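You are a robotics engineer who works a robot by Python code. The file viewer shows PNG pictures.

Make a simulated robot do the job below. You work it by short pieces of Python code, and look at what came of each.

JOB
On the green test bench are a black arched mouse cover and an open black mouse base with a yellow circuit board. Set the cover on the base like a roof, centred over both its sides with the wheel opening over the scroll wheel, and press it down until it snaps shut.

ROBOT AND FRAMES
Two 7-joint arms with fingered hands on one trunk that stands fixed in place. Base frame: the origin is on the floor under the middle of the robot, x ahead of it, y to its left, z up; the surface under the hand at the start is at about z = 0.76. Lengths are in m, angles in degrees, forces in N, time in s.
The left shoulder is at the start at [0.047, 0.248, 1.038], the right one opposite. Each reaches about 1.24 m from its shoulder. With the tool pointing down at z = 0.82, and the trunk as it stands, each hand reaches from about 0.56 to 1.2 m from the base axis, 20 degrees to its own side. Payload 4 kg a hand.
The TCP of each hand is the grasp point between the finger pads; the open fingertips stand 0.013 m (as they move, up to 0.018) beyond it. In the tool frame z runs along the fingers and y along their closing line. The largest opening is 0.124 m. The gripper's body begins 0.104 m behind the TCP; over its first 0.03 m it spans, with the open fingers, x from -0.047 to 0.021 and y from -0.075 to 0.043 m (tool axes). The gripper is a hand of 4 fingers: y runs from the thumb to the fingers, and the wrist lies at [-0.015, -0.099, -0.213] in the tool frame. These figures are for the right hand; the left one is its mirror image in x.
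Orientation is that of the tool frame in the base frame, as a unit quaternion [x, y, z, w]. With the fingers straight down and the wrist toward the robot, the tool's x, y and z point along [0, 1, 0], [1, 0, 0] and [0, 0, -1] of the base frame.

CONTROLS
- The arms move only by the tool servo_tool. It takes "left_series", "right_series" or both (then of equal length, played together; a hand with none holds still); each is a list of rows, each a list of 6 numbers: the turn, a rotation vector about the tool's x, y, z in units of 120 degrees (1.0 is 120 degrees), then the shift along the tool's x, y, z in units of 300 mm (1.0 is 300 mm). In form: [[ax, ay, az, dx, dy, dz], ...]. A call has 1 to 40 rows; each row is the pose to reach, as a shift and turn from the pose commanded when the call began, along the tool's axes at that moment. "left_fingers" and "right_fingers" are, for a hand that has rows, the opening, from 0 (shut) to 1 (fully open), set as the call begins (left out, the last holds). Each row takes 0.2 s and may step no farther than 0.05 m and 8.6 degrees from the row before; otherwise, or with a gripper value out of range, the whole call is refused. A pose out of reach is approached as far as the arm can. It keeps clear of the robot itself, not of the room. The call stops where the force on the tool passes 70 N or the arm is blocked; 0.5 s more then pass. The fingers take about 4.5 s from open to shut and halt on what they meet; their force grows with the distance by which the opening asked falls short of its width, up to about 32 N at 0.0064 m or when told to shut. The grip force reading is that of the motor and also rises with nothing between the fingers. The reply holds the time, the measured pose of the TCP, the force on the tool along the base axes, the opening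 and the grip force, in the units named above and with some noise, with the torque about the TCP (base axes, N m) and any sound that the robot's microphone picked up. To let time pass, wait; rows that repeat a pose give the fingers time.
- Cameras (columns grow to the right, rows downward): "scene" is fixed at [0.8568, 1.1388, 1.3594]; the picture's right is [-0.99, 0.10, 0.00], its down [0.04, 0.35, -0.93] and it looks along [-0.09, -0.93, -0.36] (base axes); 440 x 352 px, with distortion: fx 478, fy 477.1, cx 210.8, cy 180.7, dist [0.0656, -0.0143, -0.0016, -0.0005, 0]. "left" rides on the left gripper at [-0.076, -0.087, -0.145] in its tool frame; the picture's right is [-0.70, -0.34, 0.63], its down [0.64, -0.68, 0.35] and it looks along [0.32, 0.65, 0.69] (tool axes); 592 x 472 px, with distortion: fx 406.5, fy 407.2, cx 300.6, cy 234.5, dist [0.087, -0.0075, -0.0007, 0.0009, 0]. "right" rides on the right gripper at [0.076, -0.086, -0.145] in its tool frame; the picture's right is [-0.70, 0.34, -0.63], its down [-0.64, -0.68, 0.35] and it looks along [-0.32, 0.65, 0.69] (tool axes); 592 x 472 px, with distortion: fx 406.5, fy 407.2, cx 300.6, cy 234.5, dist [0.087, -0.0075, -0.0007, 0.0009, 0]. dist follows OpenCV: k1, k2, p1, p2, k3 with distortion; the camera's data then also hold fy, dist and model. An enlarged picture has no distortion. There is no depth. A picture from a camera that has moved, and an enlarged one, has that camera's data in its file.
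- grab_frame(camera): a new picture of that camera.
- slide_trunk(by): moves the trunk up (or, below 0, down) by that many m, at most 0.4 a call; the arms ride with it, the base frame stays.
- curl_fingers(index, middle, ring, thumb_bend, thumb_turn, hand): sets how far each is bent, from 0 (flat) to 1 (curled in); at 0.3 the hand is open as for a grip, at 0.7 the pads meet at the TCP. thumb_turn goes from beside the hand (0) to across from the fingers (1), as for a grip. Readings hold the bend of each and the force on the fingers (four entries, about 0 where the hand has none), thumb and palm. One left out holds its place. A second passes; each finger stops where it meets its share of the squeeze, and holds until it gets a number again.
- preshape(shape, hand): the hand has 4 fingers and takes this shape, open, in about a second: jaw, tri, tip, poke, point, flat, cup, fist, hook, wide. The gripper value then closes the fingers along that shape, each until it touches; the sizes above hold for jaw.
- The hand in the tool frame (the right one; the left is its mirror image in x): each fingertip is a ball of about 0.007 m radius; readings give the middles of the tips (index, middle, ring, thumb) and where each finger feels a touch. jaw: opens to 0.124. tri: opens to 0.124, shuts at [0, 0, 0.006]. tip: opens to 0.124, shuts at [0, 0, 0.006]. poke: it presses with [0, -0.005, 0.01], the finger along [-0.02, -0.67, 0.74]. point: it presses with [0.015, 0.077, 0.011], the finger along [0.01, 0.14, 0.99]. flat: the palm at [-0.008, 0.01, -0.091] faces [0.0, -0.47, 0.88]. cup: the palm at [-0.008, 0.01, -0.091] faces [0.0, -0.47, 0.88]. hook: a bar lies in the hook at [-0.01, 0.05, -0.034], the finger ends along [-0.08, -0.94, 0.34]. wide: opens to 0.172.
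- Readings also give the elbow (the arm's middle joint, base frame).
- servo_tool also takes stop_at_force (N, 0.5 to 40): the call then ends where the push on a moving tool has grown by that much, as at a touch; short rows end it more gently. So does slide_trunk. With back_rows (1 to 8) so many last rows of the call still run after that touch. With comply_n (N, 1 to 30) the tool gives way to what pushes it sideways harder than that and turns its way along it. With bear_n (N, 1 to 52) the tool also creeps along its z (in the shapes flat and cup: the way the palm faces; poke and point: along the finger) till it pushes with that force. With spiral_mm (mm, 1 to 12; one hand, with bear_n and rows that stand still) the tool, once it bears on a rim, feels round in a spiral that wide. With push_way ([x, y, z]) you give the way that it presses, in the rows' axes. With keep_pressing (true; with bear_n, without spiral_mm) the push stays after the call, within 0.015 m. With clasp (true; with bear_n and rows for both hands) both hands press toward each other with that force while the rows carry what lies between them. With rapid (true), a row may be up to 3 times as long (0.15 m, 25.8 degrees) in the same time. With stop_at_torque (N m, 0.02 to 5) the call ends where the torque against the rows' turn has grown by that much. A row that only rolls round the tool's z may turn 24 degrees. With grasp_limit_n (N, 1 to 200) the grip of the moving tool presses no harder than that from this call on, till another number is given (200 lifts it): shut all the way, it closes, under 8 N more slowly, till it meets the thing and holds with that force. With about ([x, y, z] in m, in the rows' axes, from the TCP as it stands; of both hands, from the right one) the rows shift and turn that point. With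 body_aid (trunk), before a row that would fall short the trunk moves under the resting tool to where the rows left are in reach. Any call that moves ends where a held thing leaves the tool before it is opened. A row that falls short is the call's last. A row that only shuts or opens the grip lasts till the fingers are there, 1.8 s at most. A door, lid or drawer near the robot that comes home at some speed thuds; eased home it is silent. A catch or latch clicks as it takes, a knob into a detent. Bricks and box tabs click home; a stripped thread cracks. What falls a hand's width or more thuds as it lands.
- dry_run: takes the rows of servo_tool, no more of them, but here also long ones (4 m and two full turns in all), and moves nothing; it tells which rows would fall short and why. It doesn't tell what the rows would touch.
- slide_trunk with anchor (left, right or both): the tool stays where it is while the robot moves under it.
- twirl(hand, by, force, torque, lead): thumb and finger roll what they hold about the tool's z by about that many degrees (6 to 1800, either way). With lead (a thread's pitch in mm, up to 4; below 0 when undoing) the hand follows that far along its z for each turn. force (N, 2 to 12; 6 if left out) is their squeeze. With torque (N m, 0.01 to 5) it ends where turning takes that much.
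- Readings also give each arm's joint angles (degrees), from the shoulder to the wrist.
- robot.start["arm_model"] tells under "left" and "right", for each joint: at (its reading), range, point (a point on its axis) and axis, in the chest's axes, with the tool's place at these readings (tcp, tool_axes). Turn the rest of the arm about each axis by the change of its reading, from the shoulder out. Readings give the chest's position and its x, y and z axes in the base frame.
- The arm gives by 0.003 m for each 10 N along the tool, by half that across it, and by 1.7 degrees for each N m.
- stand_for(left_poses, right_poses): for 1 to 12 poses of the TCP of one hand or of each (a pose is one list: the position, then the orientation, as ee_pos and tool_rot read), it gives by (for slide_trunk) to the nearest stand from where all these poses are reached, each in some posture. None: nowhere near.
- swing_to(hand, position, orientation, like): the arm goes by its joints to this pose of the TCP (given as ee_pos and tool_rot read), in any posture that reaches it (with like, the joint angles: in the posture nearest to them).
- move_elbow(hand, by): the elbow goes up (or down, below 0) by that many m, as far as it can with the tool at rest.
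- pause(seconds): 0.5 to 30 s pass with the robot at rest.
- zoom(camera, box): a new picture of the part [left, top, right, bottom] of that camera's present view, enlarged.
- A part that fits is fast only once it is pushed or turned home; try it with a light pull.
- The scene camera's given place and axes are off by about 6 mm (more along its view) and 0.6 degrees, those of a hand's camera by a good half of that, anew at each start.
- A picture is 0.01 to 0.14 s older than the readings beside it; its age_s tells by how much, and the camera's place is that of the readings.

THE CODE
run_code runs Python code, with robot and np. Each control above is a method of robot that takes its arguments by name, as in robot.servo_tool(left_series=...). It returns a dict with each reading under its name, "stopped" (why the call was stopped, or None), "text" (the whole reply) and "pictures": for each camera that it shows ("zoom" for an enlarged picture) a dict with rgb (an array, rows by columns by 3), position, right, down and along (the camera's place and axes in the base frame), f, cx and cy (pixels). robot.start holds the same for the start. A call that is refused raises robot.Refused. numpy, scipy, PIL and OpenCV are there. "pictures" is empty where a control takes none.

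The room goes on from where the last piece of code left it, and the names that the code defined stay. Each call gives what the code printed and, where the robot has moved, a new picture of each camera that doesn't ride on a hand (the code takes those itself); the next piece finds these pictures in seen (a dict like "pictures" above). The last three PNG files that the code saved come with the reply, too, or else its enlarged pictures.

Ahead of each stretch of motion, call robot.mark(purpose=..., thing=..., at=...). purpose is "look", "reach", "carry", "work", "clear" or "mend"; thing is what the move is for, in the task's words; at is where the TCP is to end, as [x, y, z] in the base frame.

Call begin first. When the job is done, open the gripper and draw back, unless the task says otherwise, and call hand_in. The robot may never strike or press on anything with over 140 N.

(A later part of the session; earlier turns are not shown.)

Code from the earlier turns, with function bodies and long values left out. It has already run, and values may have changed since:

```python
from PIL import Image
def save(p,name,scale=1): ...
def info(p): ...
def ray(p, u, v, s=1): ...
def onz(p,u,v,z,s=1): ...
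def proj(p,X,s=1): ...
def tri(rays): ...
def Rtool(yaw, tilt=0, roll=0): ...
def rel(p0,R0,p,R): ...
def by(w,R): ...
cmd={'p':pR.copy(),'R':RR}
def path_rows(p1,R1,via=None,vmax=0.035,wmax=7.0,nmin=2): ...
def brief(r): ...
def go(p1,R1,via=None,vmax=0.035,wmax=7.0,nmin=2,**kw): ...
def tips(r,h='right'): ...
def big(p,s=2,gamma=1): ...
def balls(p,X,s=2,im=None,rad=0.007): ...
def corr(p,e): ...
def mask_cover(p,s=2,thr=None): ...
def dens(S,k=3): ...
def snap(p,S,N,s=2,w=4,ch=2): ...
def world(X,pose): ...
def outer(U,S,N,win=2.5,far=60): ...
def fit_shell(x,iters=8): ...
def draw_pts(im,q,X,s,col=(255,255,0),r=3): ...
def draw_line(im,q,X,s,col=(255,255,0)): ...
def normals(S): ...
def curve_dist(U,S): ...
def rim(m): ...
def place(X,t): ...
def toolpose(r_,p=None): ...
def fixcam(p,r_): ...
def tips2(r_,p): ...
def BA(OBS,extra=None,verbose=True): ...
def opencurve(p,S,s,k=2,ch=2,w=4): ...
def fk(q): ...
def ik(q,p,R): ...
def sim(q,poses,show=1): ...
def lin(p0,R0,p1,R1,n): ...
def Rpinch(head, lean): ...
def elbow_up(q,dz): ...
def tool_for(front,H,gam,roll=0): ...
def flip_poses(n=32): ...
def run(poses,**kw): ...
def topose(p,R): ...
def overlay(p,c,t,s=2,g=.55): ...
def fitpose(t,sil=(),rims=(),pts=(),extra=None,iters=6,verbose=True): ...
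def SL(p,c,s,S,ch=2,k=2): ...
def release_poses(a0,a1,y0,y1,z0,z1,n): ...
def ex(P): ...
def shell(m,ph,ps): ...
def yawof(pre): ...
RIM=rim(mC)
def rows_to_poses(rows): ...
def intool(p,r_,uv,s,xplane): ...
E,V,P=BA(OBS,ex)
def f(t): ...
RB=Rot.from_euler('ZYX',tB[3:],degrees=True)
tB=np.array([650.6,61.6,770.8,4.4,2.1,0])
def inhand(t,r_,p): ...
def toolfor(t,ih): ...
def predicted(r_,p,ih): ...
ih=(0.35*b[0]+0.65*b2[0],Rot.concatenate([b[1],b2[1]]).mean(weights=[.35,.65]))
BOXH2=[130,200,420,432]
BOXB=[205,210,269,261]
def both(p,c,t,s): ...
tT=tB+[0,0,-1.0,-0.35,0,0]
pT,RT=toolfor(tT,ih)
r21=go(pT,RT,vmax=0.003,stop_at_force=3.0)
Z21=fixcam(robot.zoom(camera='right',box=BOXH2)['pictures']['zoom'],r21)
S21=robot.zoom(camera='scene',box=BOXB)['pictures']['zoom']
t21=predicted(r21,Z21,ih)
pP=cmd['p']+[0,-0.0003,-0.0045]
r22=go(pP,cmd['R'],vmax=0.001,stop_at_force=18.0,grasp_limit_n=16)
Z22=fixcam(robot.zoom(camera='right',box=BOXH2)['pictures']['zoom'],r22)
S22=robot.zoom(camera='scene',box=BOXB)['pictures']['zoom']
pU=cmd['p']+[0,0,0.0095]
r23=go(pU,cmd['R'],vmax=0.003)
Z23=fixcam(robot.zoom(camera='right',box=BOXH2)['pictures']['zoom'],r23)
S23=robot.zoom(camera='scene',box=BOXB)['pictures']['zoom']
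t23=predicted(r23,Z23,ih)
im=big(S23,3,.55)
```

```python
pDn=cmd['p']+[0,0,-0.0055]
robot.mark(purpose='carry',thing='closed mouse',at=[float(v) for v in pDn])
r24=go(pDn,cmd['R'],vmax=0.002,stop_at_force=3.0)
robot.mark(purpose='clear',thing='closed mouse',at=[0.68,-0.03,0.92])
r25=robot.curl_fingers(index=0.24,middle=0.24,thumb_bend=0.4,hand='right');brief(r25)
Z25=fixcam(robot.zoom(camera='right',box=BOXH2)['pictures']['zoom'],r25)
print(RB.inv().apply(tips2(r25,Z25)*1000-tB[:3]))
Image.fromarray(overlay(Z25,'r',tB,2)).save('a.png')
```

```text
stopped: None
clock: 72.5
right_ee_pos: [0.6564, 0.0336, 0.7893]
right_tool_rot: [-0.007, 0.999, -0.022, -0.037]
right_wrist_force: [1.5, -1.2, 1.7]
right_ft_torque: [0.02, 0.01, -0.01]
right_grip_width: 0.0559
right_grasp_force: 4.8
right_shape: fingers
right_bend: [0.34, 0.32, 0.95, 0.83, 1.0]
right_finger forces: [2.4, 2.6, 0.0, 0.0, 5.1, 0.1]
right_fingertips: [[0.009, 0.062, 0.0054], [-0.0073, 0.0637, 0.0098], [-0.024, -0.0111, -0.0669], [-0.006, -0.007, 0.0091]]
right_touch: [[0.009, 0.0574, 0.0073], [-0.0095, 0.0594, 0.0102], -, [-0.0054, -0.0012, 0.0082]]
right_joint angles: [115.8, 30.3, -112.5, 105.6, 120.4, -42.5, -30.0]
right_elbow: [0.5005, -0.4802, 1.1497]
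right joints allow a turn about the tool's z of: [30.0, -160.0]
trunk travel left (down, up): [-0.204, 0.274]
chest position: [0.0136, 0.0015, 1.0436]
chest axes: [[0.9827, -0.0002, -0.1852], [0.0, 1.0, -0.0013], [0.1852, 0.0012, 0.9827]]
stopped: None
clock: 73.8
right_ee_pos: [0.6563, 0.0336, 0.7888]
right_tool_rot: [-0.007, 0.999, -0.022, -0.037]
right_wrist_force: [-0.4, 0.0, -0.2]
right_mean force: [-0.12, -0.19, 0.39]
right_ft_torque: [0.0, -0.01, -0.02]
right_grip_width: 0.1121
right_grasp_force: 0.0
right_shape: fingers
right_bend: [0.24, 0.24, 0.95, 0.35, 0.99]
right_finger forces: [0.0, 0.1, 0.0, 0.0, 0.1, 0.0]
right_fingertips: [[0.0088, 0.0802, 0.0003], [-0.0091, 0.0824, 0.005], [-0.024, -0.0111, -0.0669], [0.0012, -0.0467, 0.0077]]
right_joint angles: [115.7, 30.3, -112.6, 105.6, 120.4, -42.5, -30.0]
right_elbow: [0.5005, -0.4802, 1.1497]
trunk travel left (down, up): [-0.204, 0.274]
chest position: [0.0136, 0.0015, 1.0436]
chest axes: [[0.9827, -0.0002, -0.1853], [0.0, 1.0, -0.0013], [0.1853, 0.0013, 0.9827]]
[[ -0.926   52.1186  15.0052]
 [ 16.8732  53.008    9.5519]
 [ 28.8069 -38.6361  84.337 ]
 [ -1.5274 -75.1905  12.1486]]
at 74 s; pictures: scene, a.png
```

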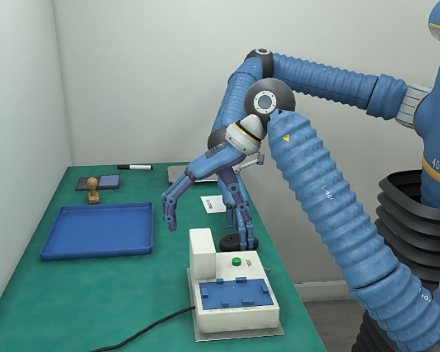

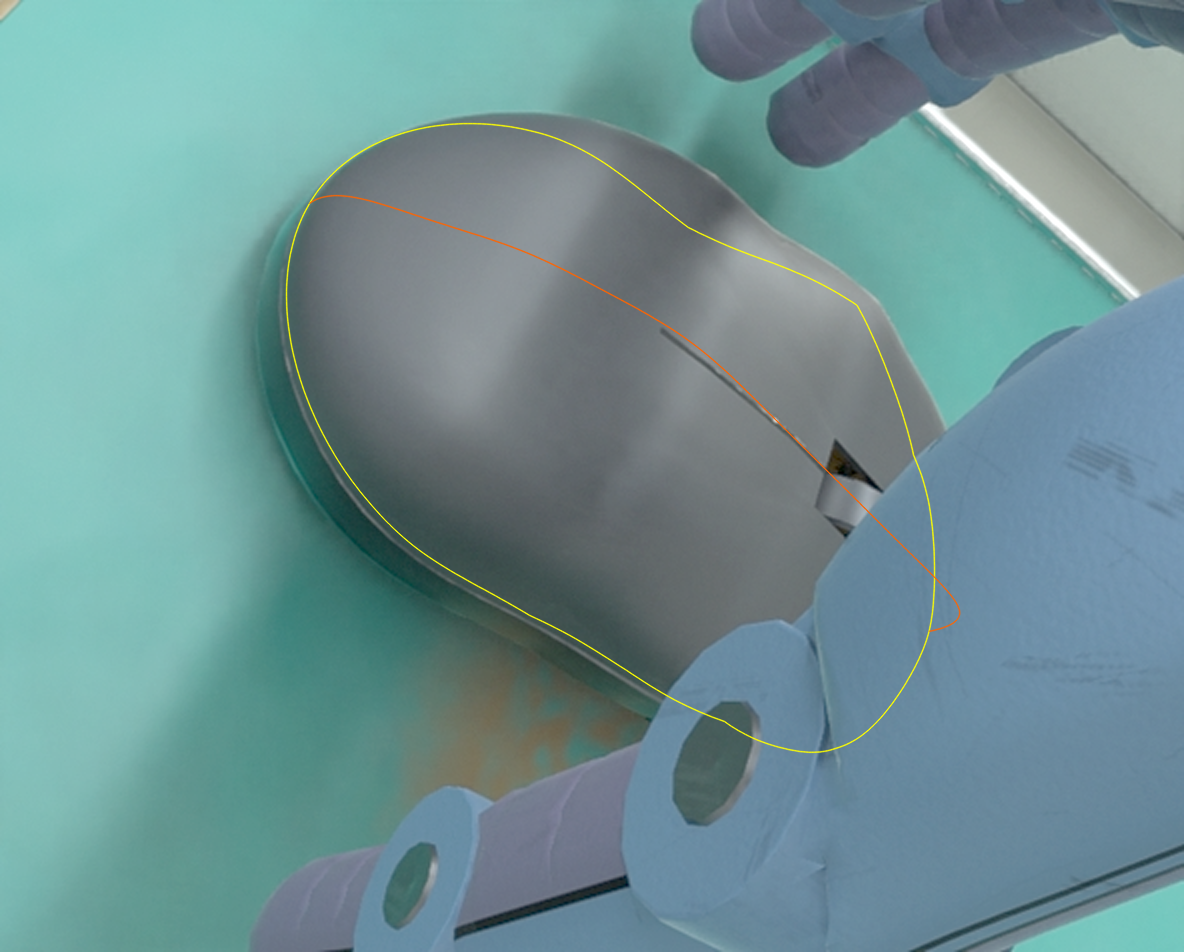

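```python
END=[0.70,-0.07,0.90]
robot.mark(purpose='clear',thing='closed mouse',at=END)
r26=go(END,cmd['R'],via=[cmd['p']+[0,0.012,0.09]],vmax=0.028,right_fingers=1.0)
R26=fixcam(robot.grab_frame(camera='right')['pictures']['right'],r26)
u=proj(corr(R26,E['r']),place(np.array([14.,0,8]),tB))[0];print(u)
x0=int(max(0,u[0]-90));y0=int(max(0,u[1]-72))
Z26=robot.zoom(camera='right',box=[x0,y0,x0+180,y0+144])['pictures']['zoom']
S26=robot.zoom(camera='scene',box=[208,218,268,266])['pictures']['zoom']
F26=robot.zoom(camera='scene',box=[20,150,300,352])['pictures']['zoom']
Image.fromarray(big(Z26,1.6,.55)).save('a.png');Image.fromarray(big(S26,2,.55)).save('b.png');save(F26,'c.png',2)
```

```text
stopped: None
clock: 76.0
right_ee_pos: [0.6985, -0.0707, 0.8996]
right_tool_rot: [-0.007, 0.999, -0.021, -0.038]
right_wrist_force: [-0.4, 0.3, 0.3]
right_ft_torque: [0.02, 0.02, -0.01]
right_grip_width: 0.1193
right_grasp_force: 0.1
right_shape: tri
right_bend: [0.3, 0.3, 0.95, 0.32, 0.98]
right_finger forces: [0.1, 0.1, 0.0, 0.0, 0.0, 0.0]
right_fingertips: [[0.0082, 0.0684, 0.005], [-0.0079, 0.0695, 0.0055], [-0.024, -0.0111, -0.0669], [0.0001, -0.0682, 0.0012]]
right_joint angles: [120.2, 39.6, -107.3, 101.8, 128.7, -56.5, -39.4]
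right_elbow: [0.4461, -0.5505, 1.1733]
right joints allow a turn about the tool's z of: [220.0, -140.0]
trunk travel left (down, up): [-0.204, 0.274]
chest position: [0.0143, 0.0013, 1.044]
chest axes: [[0.9828, 0.0001, -0.1846], [-0.0002, 1.0, -0.0003], [0.1846, 0.0003, 0.9828]]
[232.3264 206.5977]
at 76 s; pictures: scene, a.png, b.png, c.png
```

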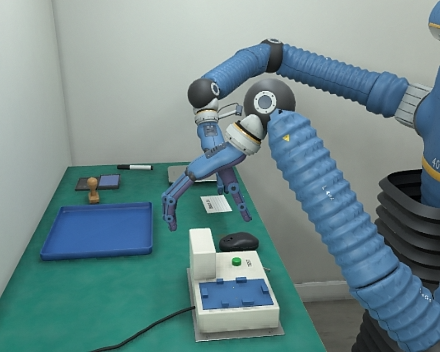

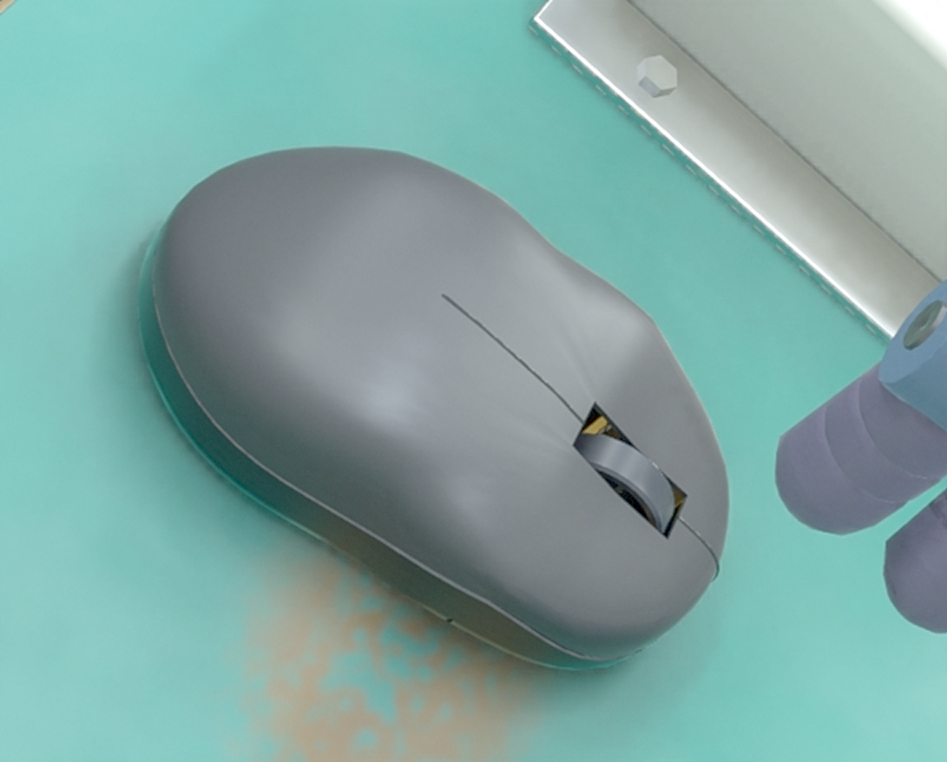

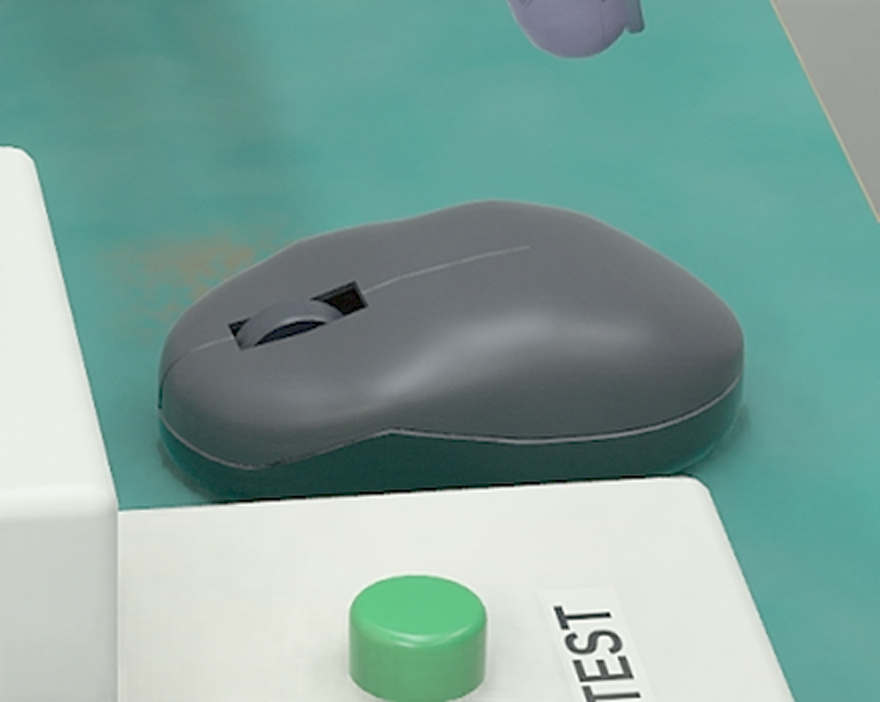

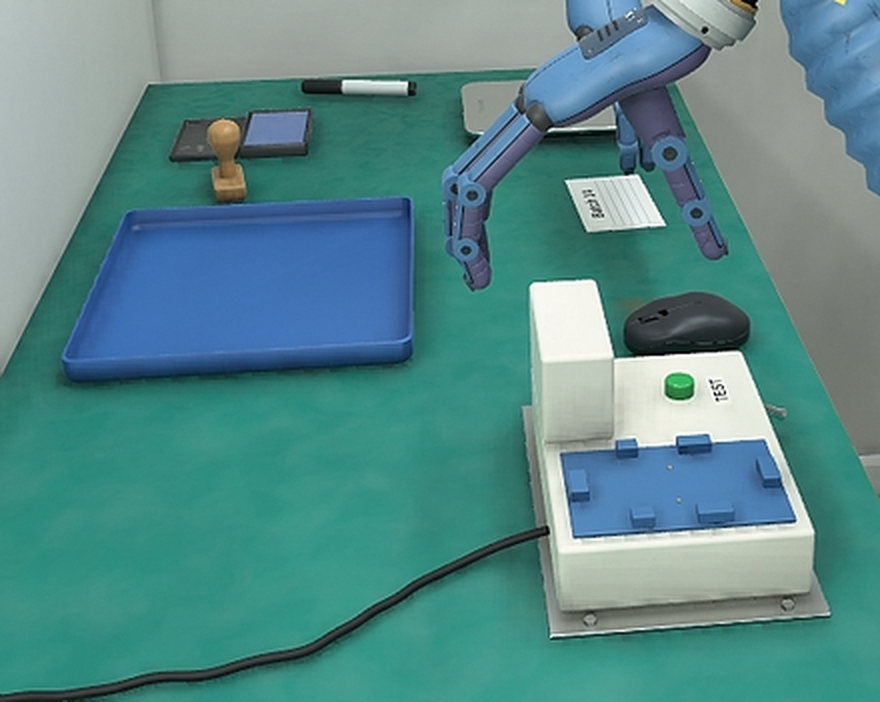

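Request:
hand_in()

```text
Handed in.
```

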